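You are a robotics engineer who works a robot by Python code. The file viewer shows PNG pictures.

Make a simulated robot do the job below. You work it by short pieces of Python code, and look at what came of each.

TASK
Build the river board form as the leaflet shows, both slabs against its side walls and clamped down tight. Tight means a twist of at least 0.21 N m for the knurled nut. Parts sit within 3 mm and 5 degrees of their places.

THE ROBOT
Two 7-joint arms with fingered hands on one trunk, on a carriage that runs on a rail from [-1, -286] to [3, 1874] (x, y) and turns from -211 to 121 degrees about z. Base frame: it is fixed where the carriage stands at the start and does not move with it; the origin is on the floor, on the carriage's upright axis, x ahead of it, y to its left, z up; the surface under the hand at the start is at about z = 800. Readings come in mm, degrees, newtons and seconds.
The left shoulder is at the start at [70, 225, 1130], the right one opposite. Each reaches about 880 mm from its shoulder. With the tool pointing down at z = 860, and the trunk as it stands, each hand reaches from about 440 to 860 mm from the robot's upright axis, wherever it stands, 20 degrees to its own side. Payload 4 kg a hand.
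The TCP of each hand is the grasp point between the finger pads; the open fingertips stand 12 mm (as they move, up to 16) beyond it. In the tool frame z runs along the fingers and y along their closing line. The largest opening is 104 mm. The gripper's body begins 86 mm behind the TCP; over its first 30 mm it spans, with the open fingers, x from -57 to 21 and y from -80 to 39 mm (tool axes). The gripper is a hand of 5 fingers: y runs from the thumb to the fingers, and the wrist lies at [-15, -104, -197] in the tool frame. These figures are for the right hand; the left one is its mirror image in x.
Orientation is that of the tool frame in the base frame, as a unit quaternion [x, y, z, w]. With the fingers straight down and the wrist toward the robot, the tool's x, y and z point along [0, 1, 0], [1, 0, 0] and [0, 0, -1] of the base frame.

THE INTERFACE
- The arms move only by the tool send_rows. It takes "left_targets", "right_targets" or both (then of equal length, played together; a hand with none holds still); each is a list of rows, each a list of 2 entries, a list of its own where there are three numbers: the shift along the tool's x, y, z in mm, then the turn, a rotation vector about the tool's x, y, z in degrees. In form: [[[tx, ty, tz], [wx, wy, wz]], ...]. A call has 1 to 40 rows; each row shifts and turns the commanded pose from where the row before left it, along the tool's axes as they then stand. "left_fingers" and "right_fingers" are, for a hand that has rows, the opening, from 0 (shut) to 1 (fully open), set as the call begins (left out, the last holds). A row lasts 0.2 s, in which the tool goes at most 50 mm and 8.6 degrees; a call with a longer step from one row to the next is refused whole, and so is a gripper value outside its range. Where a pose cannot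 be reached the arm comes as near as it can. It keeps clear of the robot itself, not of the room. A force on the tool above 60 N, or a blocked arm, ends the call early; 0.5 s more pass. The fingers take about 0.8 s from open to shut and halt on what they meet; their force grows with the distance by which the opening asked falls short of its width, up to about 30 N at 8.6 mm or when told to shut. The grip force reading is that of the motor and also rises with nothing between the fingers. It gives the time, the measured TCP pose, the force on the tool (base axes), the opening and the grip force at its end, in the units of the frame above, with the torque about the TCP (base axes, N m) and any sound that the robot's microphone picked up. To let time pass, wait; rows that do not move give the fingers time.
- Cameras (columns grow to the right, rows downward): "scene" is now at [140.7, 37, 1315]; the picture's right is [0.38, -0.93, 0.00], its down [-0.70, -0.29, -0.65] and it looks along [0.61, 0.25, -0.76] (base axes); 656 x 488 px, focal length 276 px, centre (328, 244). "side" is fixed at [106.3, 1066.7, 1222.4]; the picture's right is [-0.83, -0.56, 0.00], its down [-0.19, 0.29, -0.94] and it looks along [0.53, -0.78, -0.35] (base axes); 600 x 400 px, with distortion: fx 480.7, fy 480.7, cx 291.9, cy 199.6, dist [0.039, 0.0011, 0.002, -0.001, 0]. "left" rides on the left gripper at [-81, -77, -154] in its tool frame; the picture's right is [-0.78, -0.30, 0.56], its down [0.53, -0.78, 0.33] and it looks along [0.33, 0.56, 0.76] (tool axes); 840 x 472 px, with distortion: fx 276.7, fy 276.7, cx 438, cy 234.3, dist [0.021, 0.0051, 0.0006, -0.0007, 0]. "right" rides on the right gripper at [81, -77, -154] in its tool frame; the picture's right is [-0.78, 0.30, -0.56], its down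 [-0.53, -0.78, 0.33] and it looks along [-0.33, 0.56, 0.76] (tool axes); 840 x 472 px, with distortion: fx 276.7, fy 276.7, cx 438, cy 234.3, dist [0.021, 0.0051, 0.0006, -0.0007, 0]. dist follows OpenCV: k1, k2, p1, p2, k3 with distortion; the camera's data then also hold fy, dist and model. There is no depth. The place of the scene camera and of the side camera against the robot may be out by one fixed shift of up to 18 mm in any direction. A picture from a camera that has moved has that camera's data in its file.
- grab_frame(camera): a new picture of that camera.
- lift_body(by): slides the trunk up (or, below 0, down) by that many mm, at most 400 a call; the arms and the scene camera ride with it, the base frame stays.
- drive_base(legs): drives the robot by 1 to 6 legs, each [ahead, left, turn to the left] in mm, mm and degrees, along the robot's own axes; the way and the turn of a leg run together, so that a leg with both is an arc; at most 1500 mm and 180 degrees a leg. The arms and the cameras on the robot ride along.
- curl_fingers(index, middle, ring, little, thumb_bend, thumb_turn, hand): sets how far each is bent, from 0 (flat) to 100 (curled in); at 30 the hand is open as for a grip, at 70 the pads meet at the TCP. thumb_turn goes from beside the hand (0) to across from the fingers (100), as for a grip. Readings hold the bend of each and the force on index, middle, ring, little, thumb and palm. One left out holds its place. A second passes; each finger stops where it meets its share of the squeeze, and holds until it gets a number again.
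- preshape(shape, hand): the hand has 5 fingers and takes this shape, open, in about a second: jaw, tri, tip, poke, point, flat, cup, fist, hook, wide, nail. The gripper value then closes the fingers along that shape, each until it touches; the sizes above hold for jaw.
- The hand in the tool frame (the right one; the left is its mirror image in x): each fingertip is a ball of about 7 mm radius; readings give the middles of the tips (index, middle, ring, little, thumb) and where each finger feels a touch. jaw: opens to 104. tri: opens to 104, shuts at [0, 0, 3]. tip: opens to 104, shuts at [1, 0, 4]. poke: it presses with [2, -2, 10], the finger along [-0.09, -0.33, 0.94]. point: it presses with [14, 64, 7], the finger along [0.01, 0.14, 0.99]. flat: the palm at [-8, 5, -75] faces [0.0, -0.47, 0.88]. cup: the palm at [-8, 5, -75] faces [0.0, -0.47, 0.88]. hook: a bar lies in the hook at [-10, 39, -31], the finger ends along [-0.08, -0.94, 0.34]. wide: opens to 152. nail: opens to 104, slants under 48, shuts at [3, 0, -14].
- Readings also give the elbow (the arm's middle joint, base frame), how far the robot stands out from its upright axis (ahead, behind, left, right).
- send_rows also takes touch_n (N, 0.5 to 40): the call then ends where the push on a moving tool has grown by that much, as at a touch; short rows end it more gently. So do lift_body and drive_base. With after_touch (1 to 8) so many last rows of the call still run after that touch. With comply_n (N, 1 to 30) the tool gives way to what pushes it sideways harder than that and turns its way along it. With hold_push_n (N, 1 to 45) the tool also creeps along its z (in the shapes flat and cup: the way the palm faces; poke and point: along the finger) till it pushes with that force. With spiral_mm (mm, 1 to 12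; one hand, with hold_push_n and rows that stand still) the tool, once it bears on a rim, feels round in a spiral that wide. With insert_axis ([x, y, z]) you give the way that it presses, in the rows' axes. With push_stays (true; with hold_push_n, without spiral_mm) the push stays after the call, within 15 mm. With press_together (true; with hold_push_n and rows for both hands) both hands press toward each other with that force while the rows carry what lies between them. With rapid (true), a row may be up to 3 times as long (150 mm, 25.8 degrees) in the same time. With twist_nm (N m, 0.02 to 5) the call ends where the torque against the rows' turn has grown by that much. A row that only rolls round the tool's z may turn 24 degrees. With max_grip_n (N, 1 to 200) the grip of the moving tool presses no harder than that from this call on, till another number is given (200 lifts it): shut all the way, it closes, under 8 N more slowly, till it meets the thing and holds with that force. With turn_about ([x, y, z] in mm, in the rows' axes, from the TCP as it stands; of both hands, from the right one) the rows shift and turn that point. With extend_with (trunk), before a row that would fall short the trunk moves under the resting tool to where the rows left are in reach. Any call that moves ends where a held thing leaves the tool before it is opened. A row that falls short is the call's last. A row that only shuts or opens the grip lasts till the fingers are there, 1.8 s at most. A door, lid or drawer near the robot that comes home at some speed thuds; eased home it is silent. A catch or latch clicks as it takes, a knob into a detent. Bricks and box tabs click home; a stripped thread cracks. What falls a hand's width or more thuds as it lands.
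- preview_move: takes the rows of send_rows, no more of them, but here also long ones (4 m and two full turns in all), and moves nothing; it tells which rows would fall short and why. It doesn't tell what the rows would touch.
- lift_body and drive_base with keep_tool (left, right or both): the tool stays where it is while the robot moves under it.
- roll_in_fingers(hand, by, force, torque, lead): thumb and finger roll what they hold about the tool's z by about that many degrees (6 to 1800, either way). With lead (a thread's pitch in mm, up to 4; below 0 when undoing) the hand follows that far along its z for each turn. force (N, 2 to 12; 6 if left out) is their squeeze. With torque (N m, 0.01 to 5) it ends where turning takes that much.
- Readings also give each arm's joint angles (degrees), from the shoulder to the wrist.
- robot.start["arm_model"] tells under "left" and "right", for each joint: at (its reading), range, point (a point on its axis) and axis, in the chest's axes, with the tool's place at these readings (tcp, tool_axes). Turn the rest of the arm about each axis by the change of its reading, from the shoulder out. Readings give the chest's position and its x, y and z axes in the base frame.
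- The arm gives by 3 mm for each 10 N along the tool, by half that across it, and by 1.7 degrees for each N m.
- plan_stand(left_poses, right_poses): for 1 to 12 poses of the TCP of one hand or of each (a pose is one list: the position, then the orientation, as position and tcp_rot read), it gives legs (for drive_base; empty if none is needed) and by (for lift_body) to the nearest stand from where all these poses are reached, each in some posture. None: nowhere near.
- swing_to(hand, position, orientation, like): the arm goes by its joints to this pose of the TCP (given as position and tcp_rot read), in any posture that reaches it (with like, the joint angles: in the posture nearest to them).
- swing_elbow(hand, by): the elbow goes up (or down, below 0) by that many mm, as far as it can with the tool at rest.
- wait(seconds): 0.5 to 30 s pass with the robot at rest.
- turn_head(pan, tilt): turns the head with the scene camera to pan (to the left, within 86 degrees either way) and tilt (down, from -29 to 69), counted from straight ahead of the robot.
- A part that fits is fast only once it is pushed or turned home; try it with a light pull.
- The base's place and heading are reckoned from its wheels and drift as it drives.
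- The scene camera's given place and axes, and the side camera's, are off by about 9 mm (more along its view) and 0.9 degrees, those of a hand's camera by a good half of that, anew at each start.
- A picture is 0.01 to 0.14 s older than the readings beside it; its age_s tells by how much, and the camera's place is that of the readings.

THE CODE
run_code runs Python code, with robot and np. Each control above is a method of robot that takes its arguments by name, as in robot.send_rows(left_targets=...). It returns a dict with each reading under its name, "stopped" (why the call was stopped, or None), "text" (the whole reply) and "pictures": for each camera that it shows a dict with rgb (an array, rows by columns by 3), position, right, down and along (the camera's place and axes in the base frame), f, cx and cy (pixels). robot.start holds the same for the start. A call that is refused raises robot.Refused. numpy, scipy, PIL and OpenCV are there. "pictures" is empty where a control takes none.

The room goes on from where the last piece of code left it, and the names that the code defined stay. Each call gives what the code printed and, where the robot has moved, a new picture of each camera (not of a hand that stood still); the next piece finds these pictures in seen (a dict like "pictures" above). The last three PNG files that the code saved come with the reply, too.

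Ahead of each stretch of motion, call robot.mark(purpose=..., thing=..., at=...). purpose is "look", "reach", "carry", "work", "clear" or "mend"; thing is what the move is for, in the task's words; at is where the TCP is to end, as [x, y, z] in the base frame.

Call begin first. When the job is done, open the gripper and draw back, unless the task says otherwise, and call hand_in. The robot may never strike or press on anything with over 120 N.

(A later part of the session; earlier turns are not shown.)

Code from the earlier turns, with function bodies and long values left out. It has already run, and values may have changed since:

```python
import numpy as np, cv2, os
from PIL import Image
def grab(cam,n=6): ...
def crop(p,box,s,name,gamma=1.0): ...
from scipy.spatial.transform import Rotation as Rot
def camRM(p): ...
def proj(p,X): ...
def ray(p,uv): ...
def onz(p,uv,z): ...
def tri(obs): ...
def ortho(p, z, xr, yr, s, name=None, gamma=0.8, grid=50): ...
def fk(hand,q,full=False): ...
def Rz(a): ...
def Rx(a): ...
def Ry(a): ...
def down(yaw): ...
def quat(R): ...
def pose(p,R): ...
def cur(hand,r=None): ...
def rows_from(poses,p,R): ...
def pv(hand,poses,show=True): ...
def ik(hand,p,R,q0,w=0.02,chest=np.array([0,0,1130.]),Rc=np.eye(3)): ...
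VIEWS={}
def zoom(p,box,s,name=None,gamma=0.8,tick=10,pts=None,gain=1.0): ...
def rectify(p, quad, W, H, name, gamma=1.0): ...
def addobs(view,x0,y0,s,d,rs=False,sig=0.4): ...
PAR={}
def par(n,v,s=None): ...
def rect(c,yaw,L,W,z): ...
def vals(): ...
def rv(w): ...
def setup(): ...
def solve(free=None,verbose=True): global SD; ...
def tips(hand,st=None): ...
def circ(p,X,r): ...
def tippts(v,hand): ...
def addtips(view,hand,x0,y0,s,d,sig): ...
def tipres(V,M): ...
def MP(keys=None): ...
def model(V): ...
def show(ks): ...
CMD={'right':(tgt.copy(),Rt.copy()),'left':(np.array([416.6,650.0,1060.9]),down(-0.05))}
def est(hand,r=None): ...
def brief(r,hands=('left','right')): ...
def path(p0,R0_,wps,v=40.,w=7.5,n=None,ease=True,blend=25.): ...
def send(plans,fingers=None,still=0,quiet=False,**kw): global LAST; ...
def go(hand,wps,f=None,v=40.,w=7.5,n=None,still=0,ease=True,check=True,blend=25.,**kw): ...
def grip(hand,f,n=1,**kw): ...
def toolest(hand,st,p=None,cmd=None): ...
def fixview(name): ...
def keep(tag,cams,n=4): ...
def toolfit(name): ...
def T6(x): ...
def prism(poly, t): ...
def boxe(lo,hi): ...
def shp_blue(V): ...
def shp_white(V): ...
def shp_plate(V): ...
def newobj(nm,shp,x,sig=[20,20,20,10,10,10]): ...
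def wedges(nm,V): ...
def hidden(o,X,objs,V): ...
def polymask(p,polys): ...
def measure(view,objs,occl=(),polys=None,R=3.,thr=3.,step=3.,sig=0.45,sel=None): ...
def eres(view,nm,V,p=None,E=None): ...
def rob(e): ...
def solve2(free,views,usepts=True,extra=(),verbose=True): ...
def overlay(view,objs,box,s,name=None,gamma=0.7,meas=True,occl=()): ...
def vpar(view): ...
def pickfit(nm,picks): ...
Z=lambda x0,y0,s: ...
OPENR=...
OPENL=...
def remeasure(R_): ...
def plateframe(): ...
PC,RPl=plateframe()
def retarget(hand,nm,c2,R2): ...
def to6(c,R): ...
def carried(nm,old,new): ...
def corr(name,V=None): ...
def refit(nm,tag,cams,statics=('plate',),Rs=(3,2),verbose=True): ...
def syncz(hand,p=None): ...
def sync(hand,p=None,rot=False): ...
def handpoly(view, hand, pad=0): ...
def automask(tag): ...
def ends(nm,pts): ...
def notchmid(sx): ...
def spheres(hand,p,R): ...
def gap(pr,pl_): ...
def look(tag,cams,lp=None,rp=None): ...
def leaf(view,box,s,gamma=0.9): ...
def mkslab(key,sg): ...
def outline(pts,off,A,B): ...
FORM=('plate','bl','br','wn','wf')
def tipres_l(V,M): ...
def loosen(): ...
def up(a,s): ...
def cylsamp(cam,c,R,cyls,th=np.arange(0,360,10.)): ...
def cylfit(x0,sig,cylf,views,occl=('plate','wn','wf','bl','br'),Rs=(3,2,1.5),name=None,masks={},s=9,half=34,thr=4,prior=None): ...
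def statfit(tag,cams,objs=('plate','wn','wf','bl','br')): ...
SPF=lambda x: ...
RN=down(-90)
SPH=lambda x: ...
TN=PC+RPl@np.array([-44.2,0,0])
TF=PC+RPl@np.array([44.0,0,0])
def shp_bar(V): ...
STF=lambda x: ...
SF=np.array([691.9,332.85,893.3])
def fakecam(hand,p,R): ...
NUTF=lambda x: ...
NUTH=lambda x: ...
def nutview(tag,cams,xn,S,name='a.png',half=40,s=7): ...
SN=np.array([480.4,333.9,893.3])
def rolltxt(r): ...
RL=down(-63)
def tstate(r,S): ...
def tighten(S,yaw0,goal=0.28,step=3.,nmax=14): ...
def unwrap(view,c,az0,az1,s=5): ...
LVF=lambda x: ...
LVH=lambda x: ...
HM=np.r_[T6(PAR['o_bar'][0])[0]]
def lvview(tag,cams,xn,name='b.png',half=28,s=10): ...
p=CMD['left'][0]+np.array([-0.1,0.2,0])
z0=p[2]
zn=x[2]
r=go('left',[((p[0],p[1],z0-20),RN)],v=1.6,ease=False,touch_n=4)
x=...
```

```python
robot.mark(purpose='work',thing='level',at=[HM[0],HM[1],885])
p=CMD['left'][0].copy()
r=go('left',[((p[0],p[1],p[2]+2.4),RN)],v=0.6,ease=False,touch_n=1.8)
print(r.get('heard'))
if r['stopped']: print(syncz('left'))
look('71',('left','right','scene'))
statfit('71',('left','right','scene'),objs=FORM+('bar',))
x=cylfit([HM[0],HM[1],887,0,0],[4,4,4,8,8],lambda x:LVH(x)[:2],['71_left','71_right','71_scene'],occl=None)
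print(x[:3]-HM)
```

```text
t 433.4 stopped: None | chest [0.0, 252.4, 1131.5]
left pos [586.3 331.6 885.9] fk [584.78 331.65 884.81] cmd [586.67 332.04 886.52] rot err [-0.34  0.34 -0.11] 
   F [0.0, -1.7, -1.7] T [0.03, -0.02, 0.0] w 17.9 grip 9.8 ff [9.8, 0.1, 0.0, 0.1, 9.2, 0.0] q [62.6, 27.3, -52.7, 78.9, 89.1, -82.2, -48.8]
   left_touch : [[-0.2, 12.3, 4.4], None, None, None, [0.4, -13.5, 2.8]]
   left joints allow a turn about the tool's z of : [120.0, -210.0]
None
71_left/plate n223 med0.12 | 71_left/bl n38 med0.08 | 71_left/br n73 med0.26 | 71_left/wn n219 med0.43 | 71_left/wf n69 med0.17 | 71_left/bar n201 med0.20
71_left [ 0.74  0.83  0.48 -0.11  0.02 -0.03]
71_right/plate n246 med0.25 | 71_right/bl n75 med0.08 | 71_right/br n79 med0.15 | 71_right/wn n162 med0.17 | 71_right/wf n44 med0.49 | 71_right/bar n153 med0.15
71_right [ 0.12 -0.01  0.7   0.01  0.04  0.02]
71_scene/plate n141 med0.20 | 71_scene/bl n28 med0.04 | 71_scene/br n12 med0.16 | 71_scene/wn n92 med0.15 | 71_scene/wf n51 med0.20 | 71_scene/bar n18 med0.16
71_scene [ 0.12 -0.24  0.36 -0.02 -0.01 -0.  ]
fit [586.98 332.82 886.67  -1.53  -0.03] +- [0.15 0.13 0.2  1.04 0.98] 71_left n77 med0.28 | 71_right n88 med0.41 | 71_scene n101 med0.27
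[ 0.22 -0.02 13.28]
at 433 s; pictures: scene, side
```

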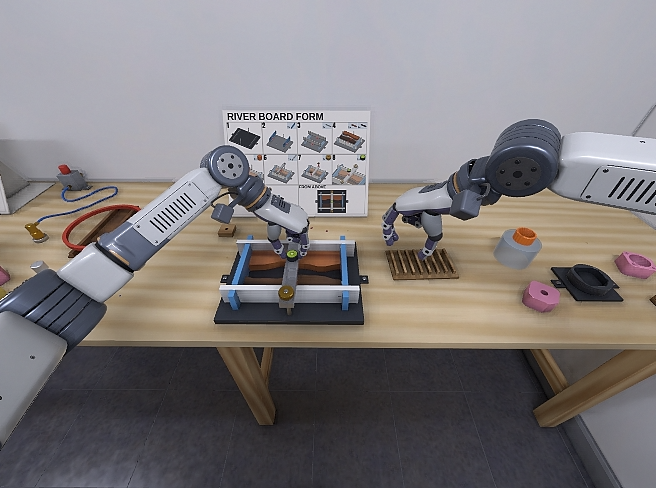

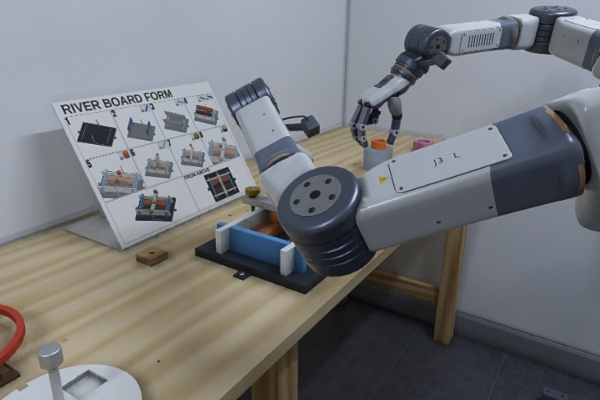

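```python
robot.mark(purpose='clear',thing='level',at=[560,570,975])
grip('left',46/104,2,quiet=True,max_grip_n=200)
p=CMD['left'][0].copy()
go('left',[((p[0],p[1],915),RN)],v=14,quiet=True)
pl=path(*CMD['left'],[((580,400,950),RN),((560,570,975),RN)],34,6,blend=20)
t=robot.preview_move(left_targets=rows_from(pl,*CMD['left']))['text']; assert 'fall short' not in t
r=send({'left':pl,'right':[CMD['right']]},{'left':1.0,'right':1.0})
look('72',('left','right','scene','side'),lp=OPENL,rp=OPENR)
refit(['sd','sr','wn','wf','bl','br','bar'],'72',('left','right','scene','side'),statics=('plate',),Rs=(2,1.5),verbose=False)
vs=['72_left','72_right','72_scene']
for nm,x0,f_,oc in(('spacer N',[TN[0],TN[1],858.7],SPH,FORM+('bar',)),('spacer F',[TF[0],TF[1],858.7],SPH,FORM+('bar',)),('nut N',[SN[0],SN[1],891],NUTH,None),('nut F',[SF[0],SF[1],891],NUTH,None),('level',[HM[0],HM[1],887],lambda x:LVH(x)[:2],None)):
    x=cylfit(x0+[0,0],[3,3,1 if 'spacer' in nm else 3,.01,.01],f_,vs,occl=oc); print(nm,RPl.T@(x[:3]-PC))
zoom(VIEWS['72_right'],(210,0,500,280),4,'a.png',0.7); zoom(VIEWS['72_left'],(300,0,640,300),3.6,'b.png',0.7); zoom(VIEWS['72_side'],(130,150,400,310),5,'c.png',0.7)
```

```text
t 438.6 stopped: None | chest [1.4, 253.1, 1132.2]
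left pos [560.8 570.9 974.3] fk [560.88 571.47 973.13] cmd [560. 570. 975.] rot err [-0.34  0.23 -0.11] 
   F [0.2, -0.6, -0.3] T [-0.01, 0.03, -0.02] w 94.3 grip 0.0 ff [0.0, 0.1, 0.0, 0.0, 0.0, 0.1] q [65.2, 50.2, -40.9, 76.0, 102.8, -100.7, -64.9]
right pos [524.1 108.6 969.7] fk [524.9  108.93 968.43] cmd [525. 110. 970.] rot err [ 0.08  0.21 -0.45] 
   F [0.0, 0.2, -0.2] T [0.06, -0.02, -0.03] w 96.0 grip 0.1 ff [0.1, 0.0, 0.0, 0.0, 0.0, 0.0] q [107.0, 54.3, -105.0, 113.4, 90.9, -48.9, 13.2]
   left joints allow a turn about the tool's z of : [100.0, -240.0]
   right joints allow a turn about the tool's z of : [180.0, -180.0]
sd in plate frame [-65.43  -0.14  20.52   0.79   0.46  89.8 ]
sr in plate frame [65.16 -0.28 19.9  -0.27  0.07 90.2 ]
wn in plate frame [-71.93  -0.21  45.32   0.2   -0.04 -90.03]
wf in plate frame [70.04 -0.23 45.15 -2.32 -0.1  90.09]
bl in plate frame [ -0.56 115.79  44.83  -0.44   0.01  -0.01]
br in plate frame [  -0.81 -116.22   44.87   -0.72   -0.     -0.03]
bar in plate frame [ 0.91 -0.5  58.79 -0.67  0.04 -0.18]
fit [542.14 334.16 859.18  -0.    -0.  ] +- [0.41 0.44 0.48 0.01 0.01] 72_left n28 med0.20 | 72_right n16 med0.19 | 72_scene n4 med0.82
spacer N [-43.87   0.65  44.69]
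fit [630.68 333.36 858.6    0.    -0.  ] +- [0.59 0.5  0.62 0.01 0.01] 72_left n21 med0.95 | 72_right n18 med0.41 | 72_scene n8 med0.41
spacer F [44.67  0.1  44.11]
fit [480.26 333.55 891.06  -0.    -0.  ] +- [0.11 0.14 0.15 0.01 0.01] 72_left n114 med0.37 | 72_right n108 med0.27 | 72_scene n107 med0.15
nut N [-105.75   -0.14   76.57]
fit [692.17 333.33 890.24   0.    -0.  ] +- [0.51 0.33 0.41 0.01 0.01] 72_left n17 med0.71 | 72_right n116 med0.19 | 72_scene n118 med0.19
nut F [106.16   0.26  75.75]
fit [586.62 332.69 886.7   -0.     0.  ] +- [0.17 0.16 0.18 0.01 0.01] 72_left n100 med0.47 | 72_right n98 med0.28 | 72_scene n101 med0.32
level [ 0.61 -0.69 72.21]
at 440 s; pictures: scene, right, left, side, a.png, b.png, c.png
```

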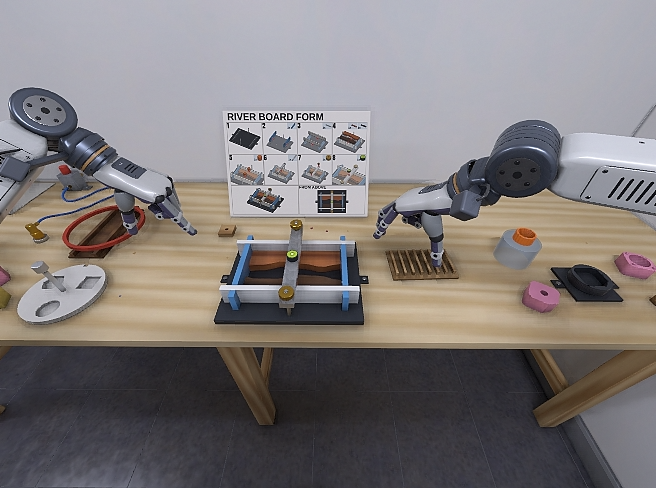

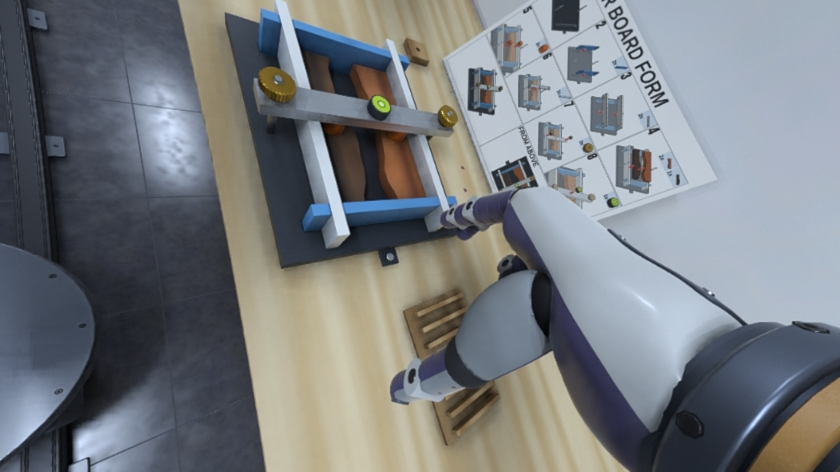

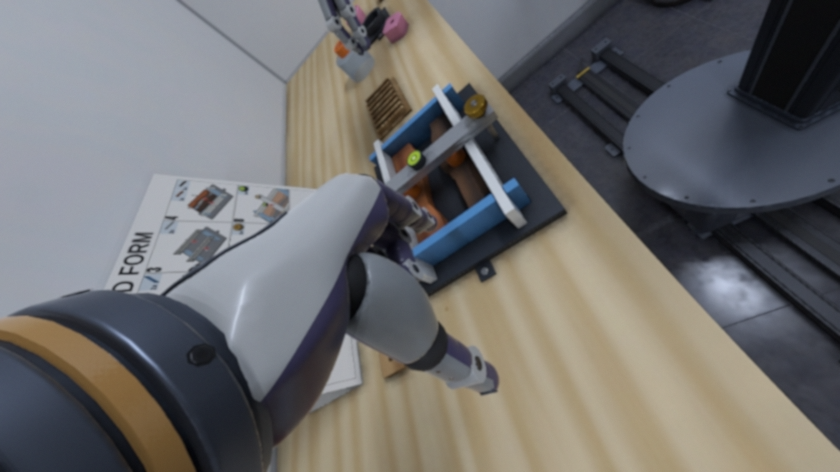

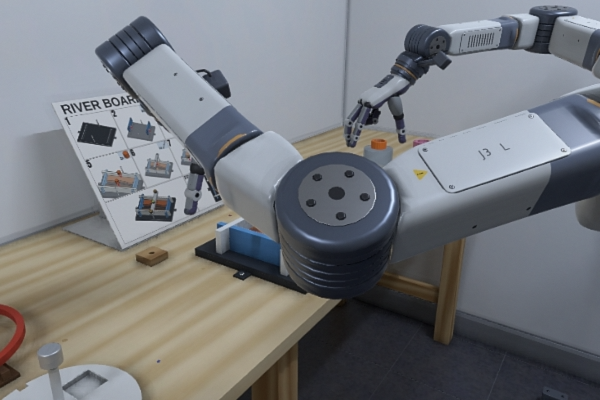

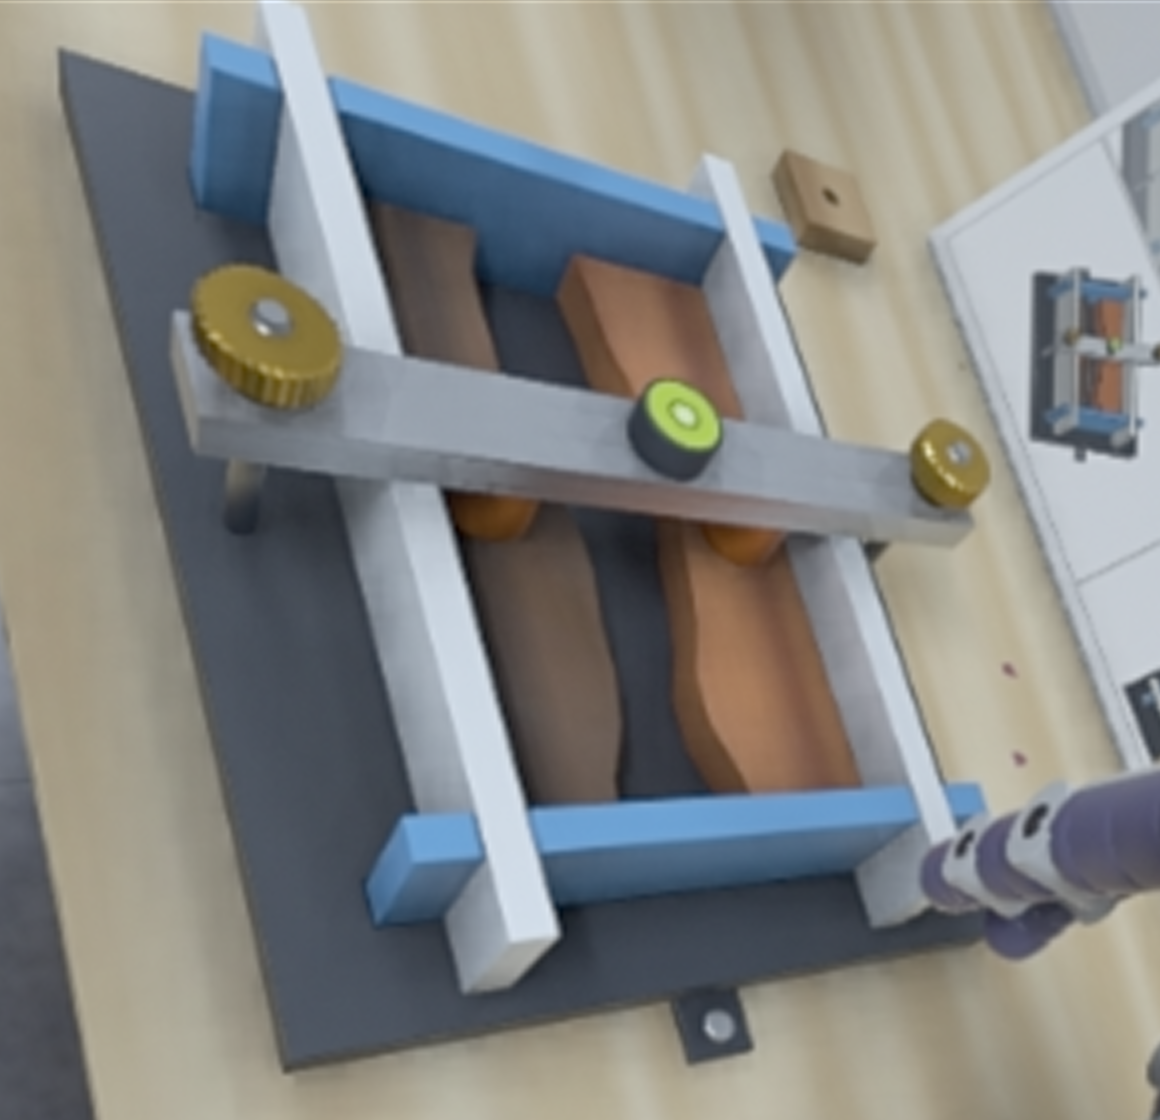

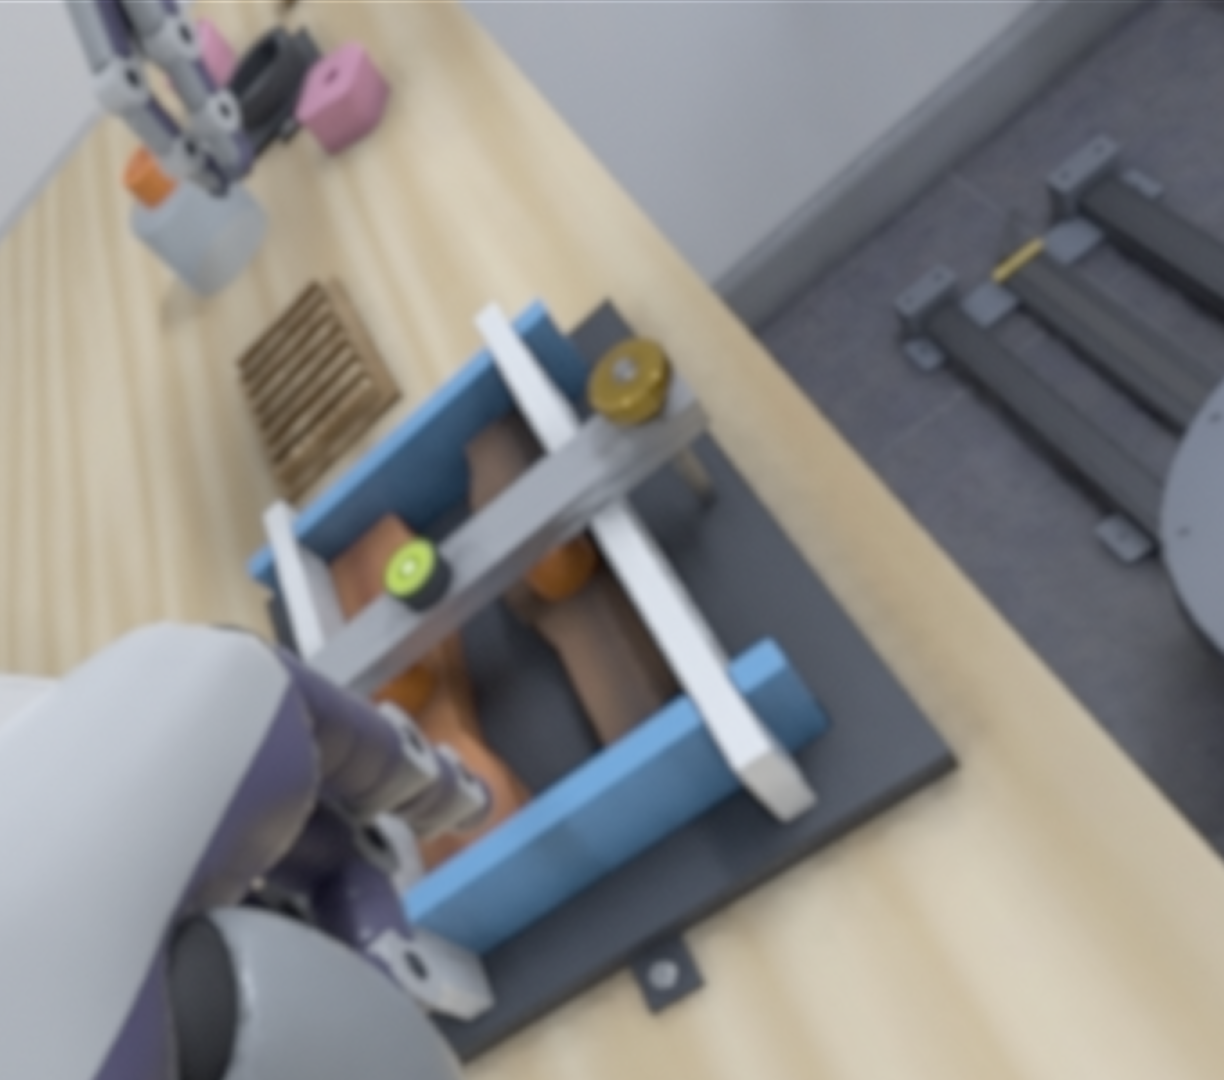

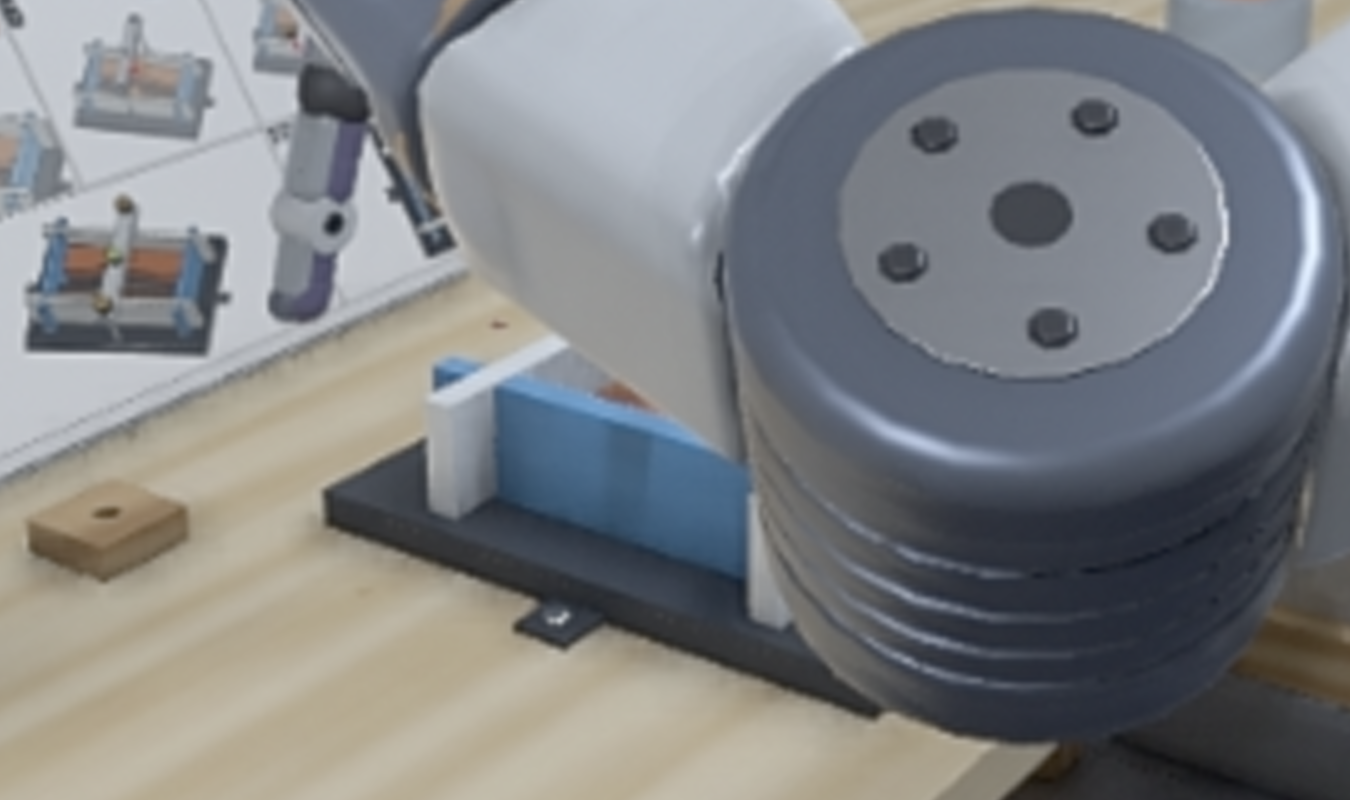

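```python
a=leaf('45_left',(250,215,365,295),7); b=ortho(corr('72_right'),834.4,(460,715),(175,492),2.2,None,0.6,0)
h=min(a.shape[0],b.shape[0]); Image.fromarray(np.hstack([a[:h],b[:h]])).save('a.png')
```

```text
at 440 s; pictures: a.png
```

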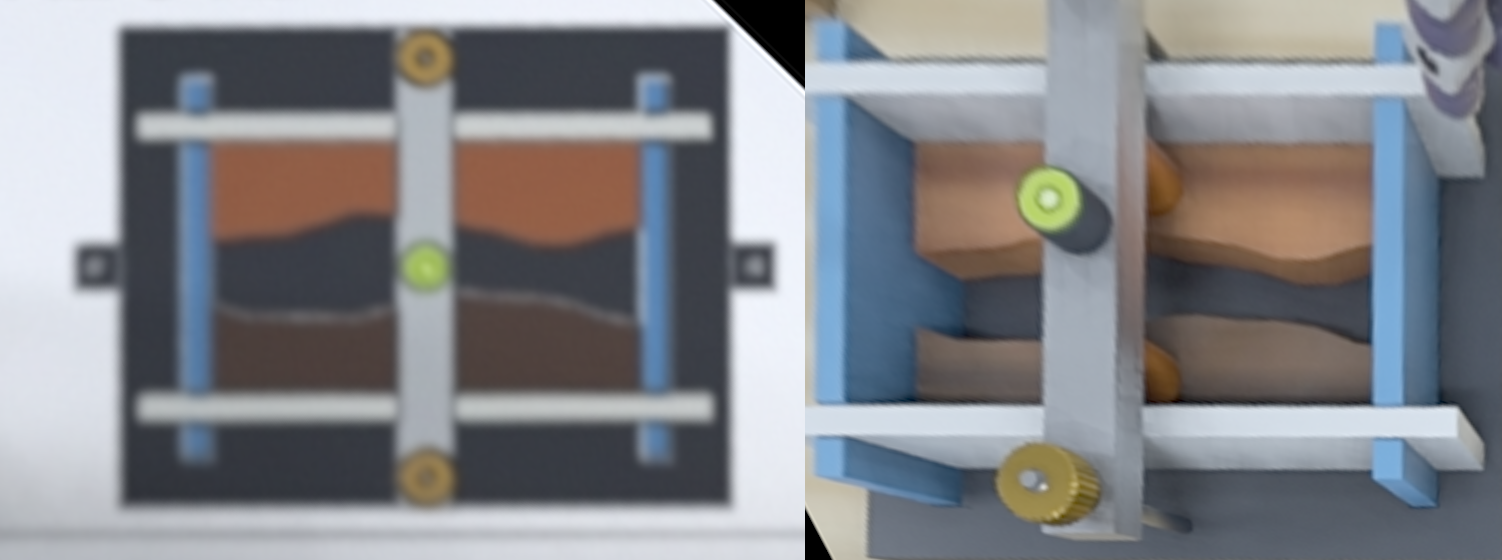

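Request:
hand_in()

```text
Handed in.
```

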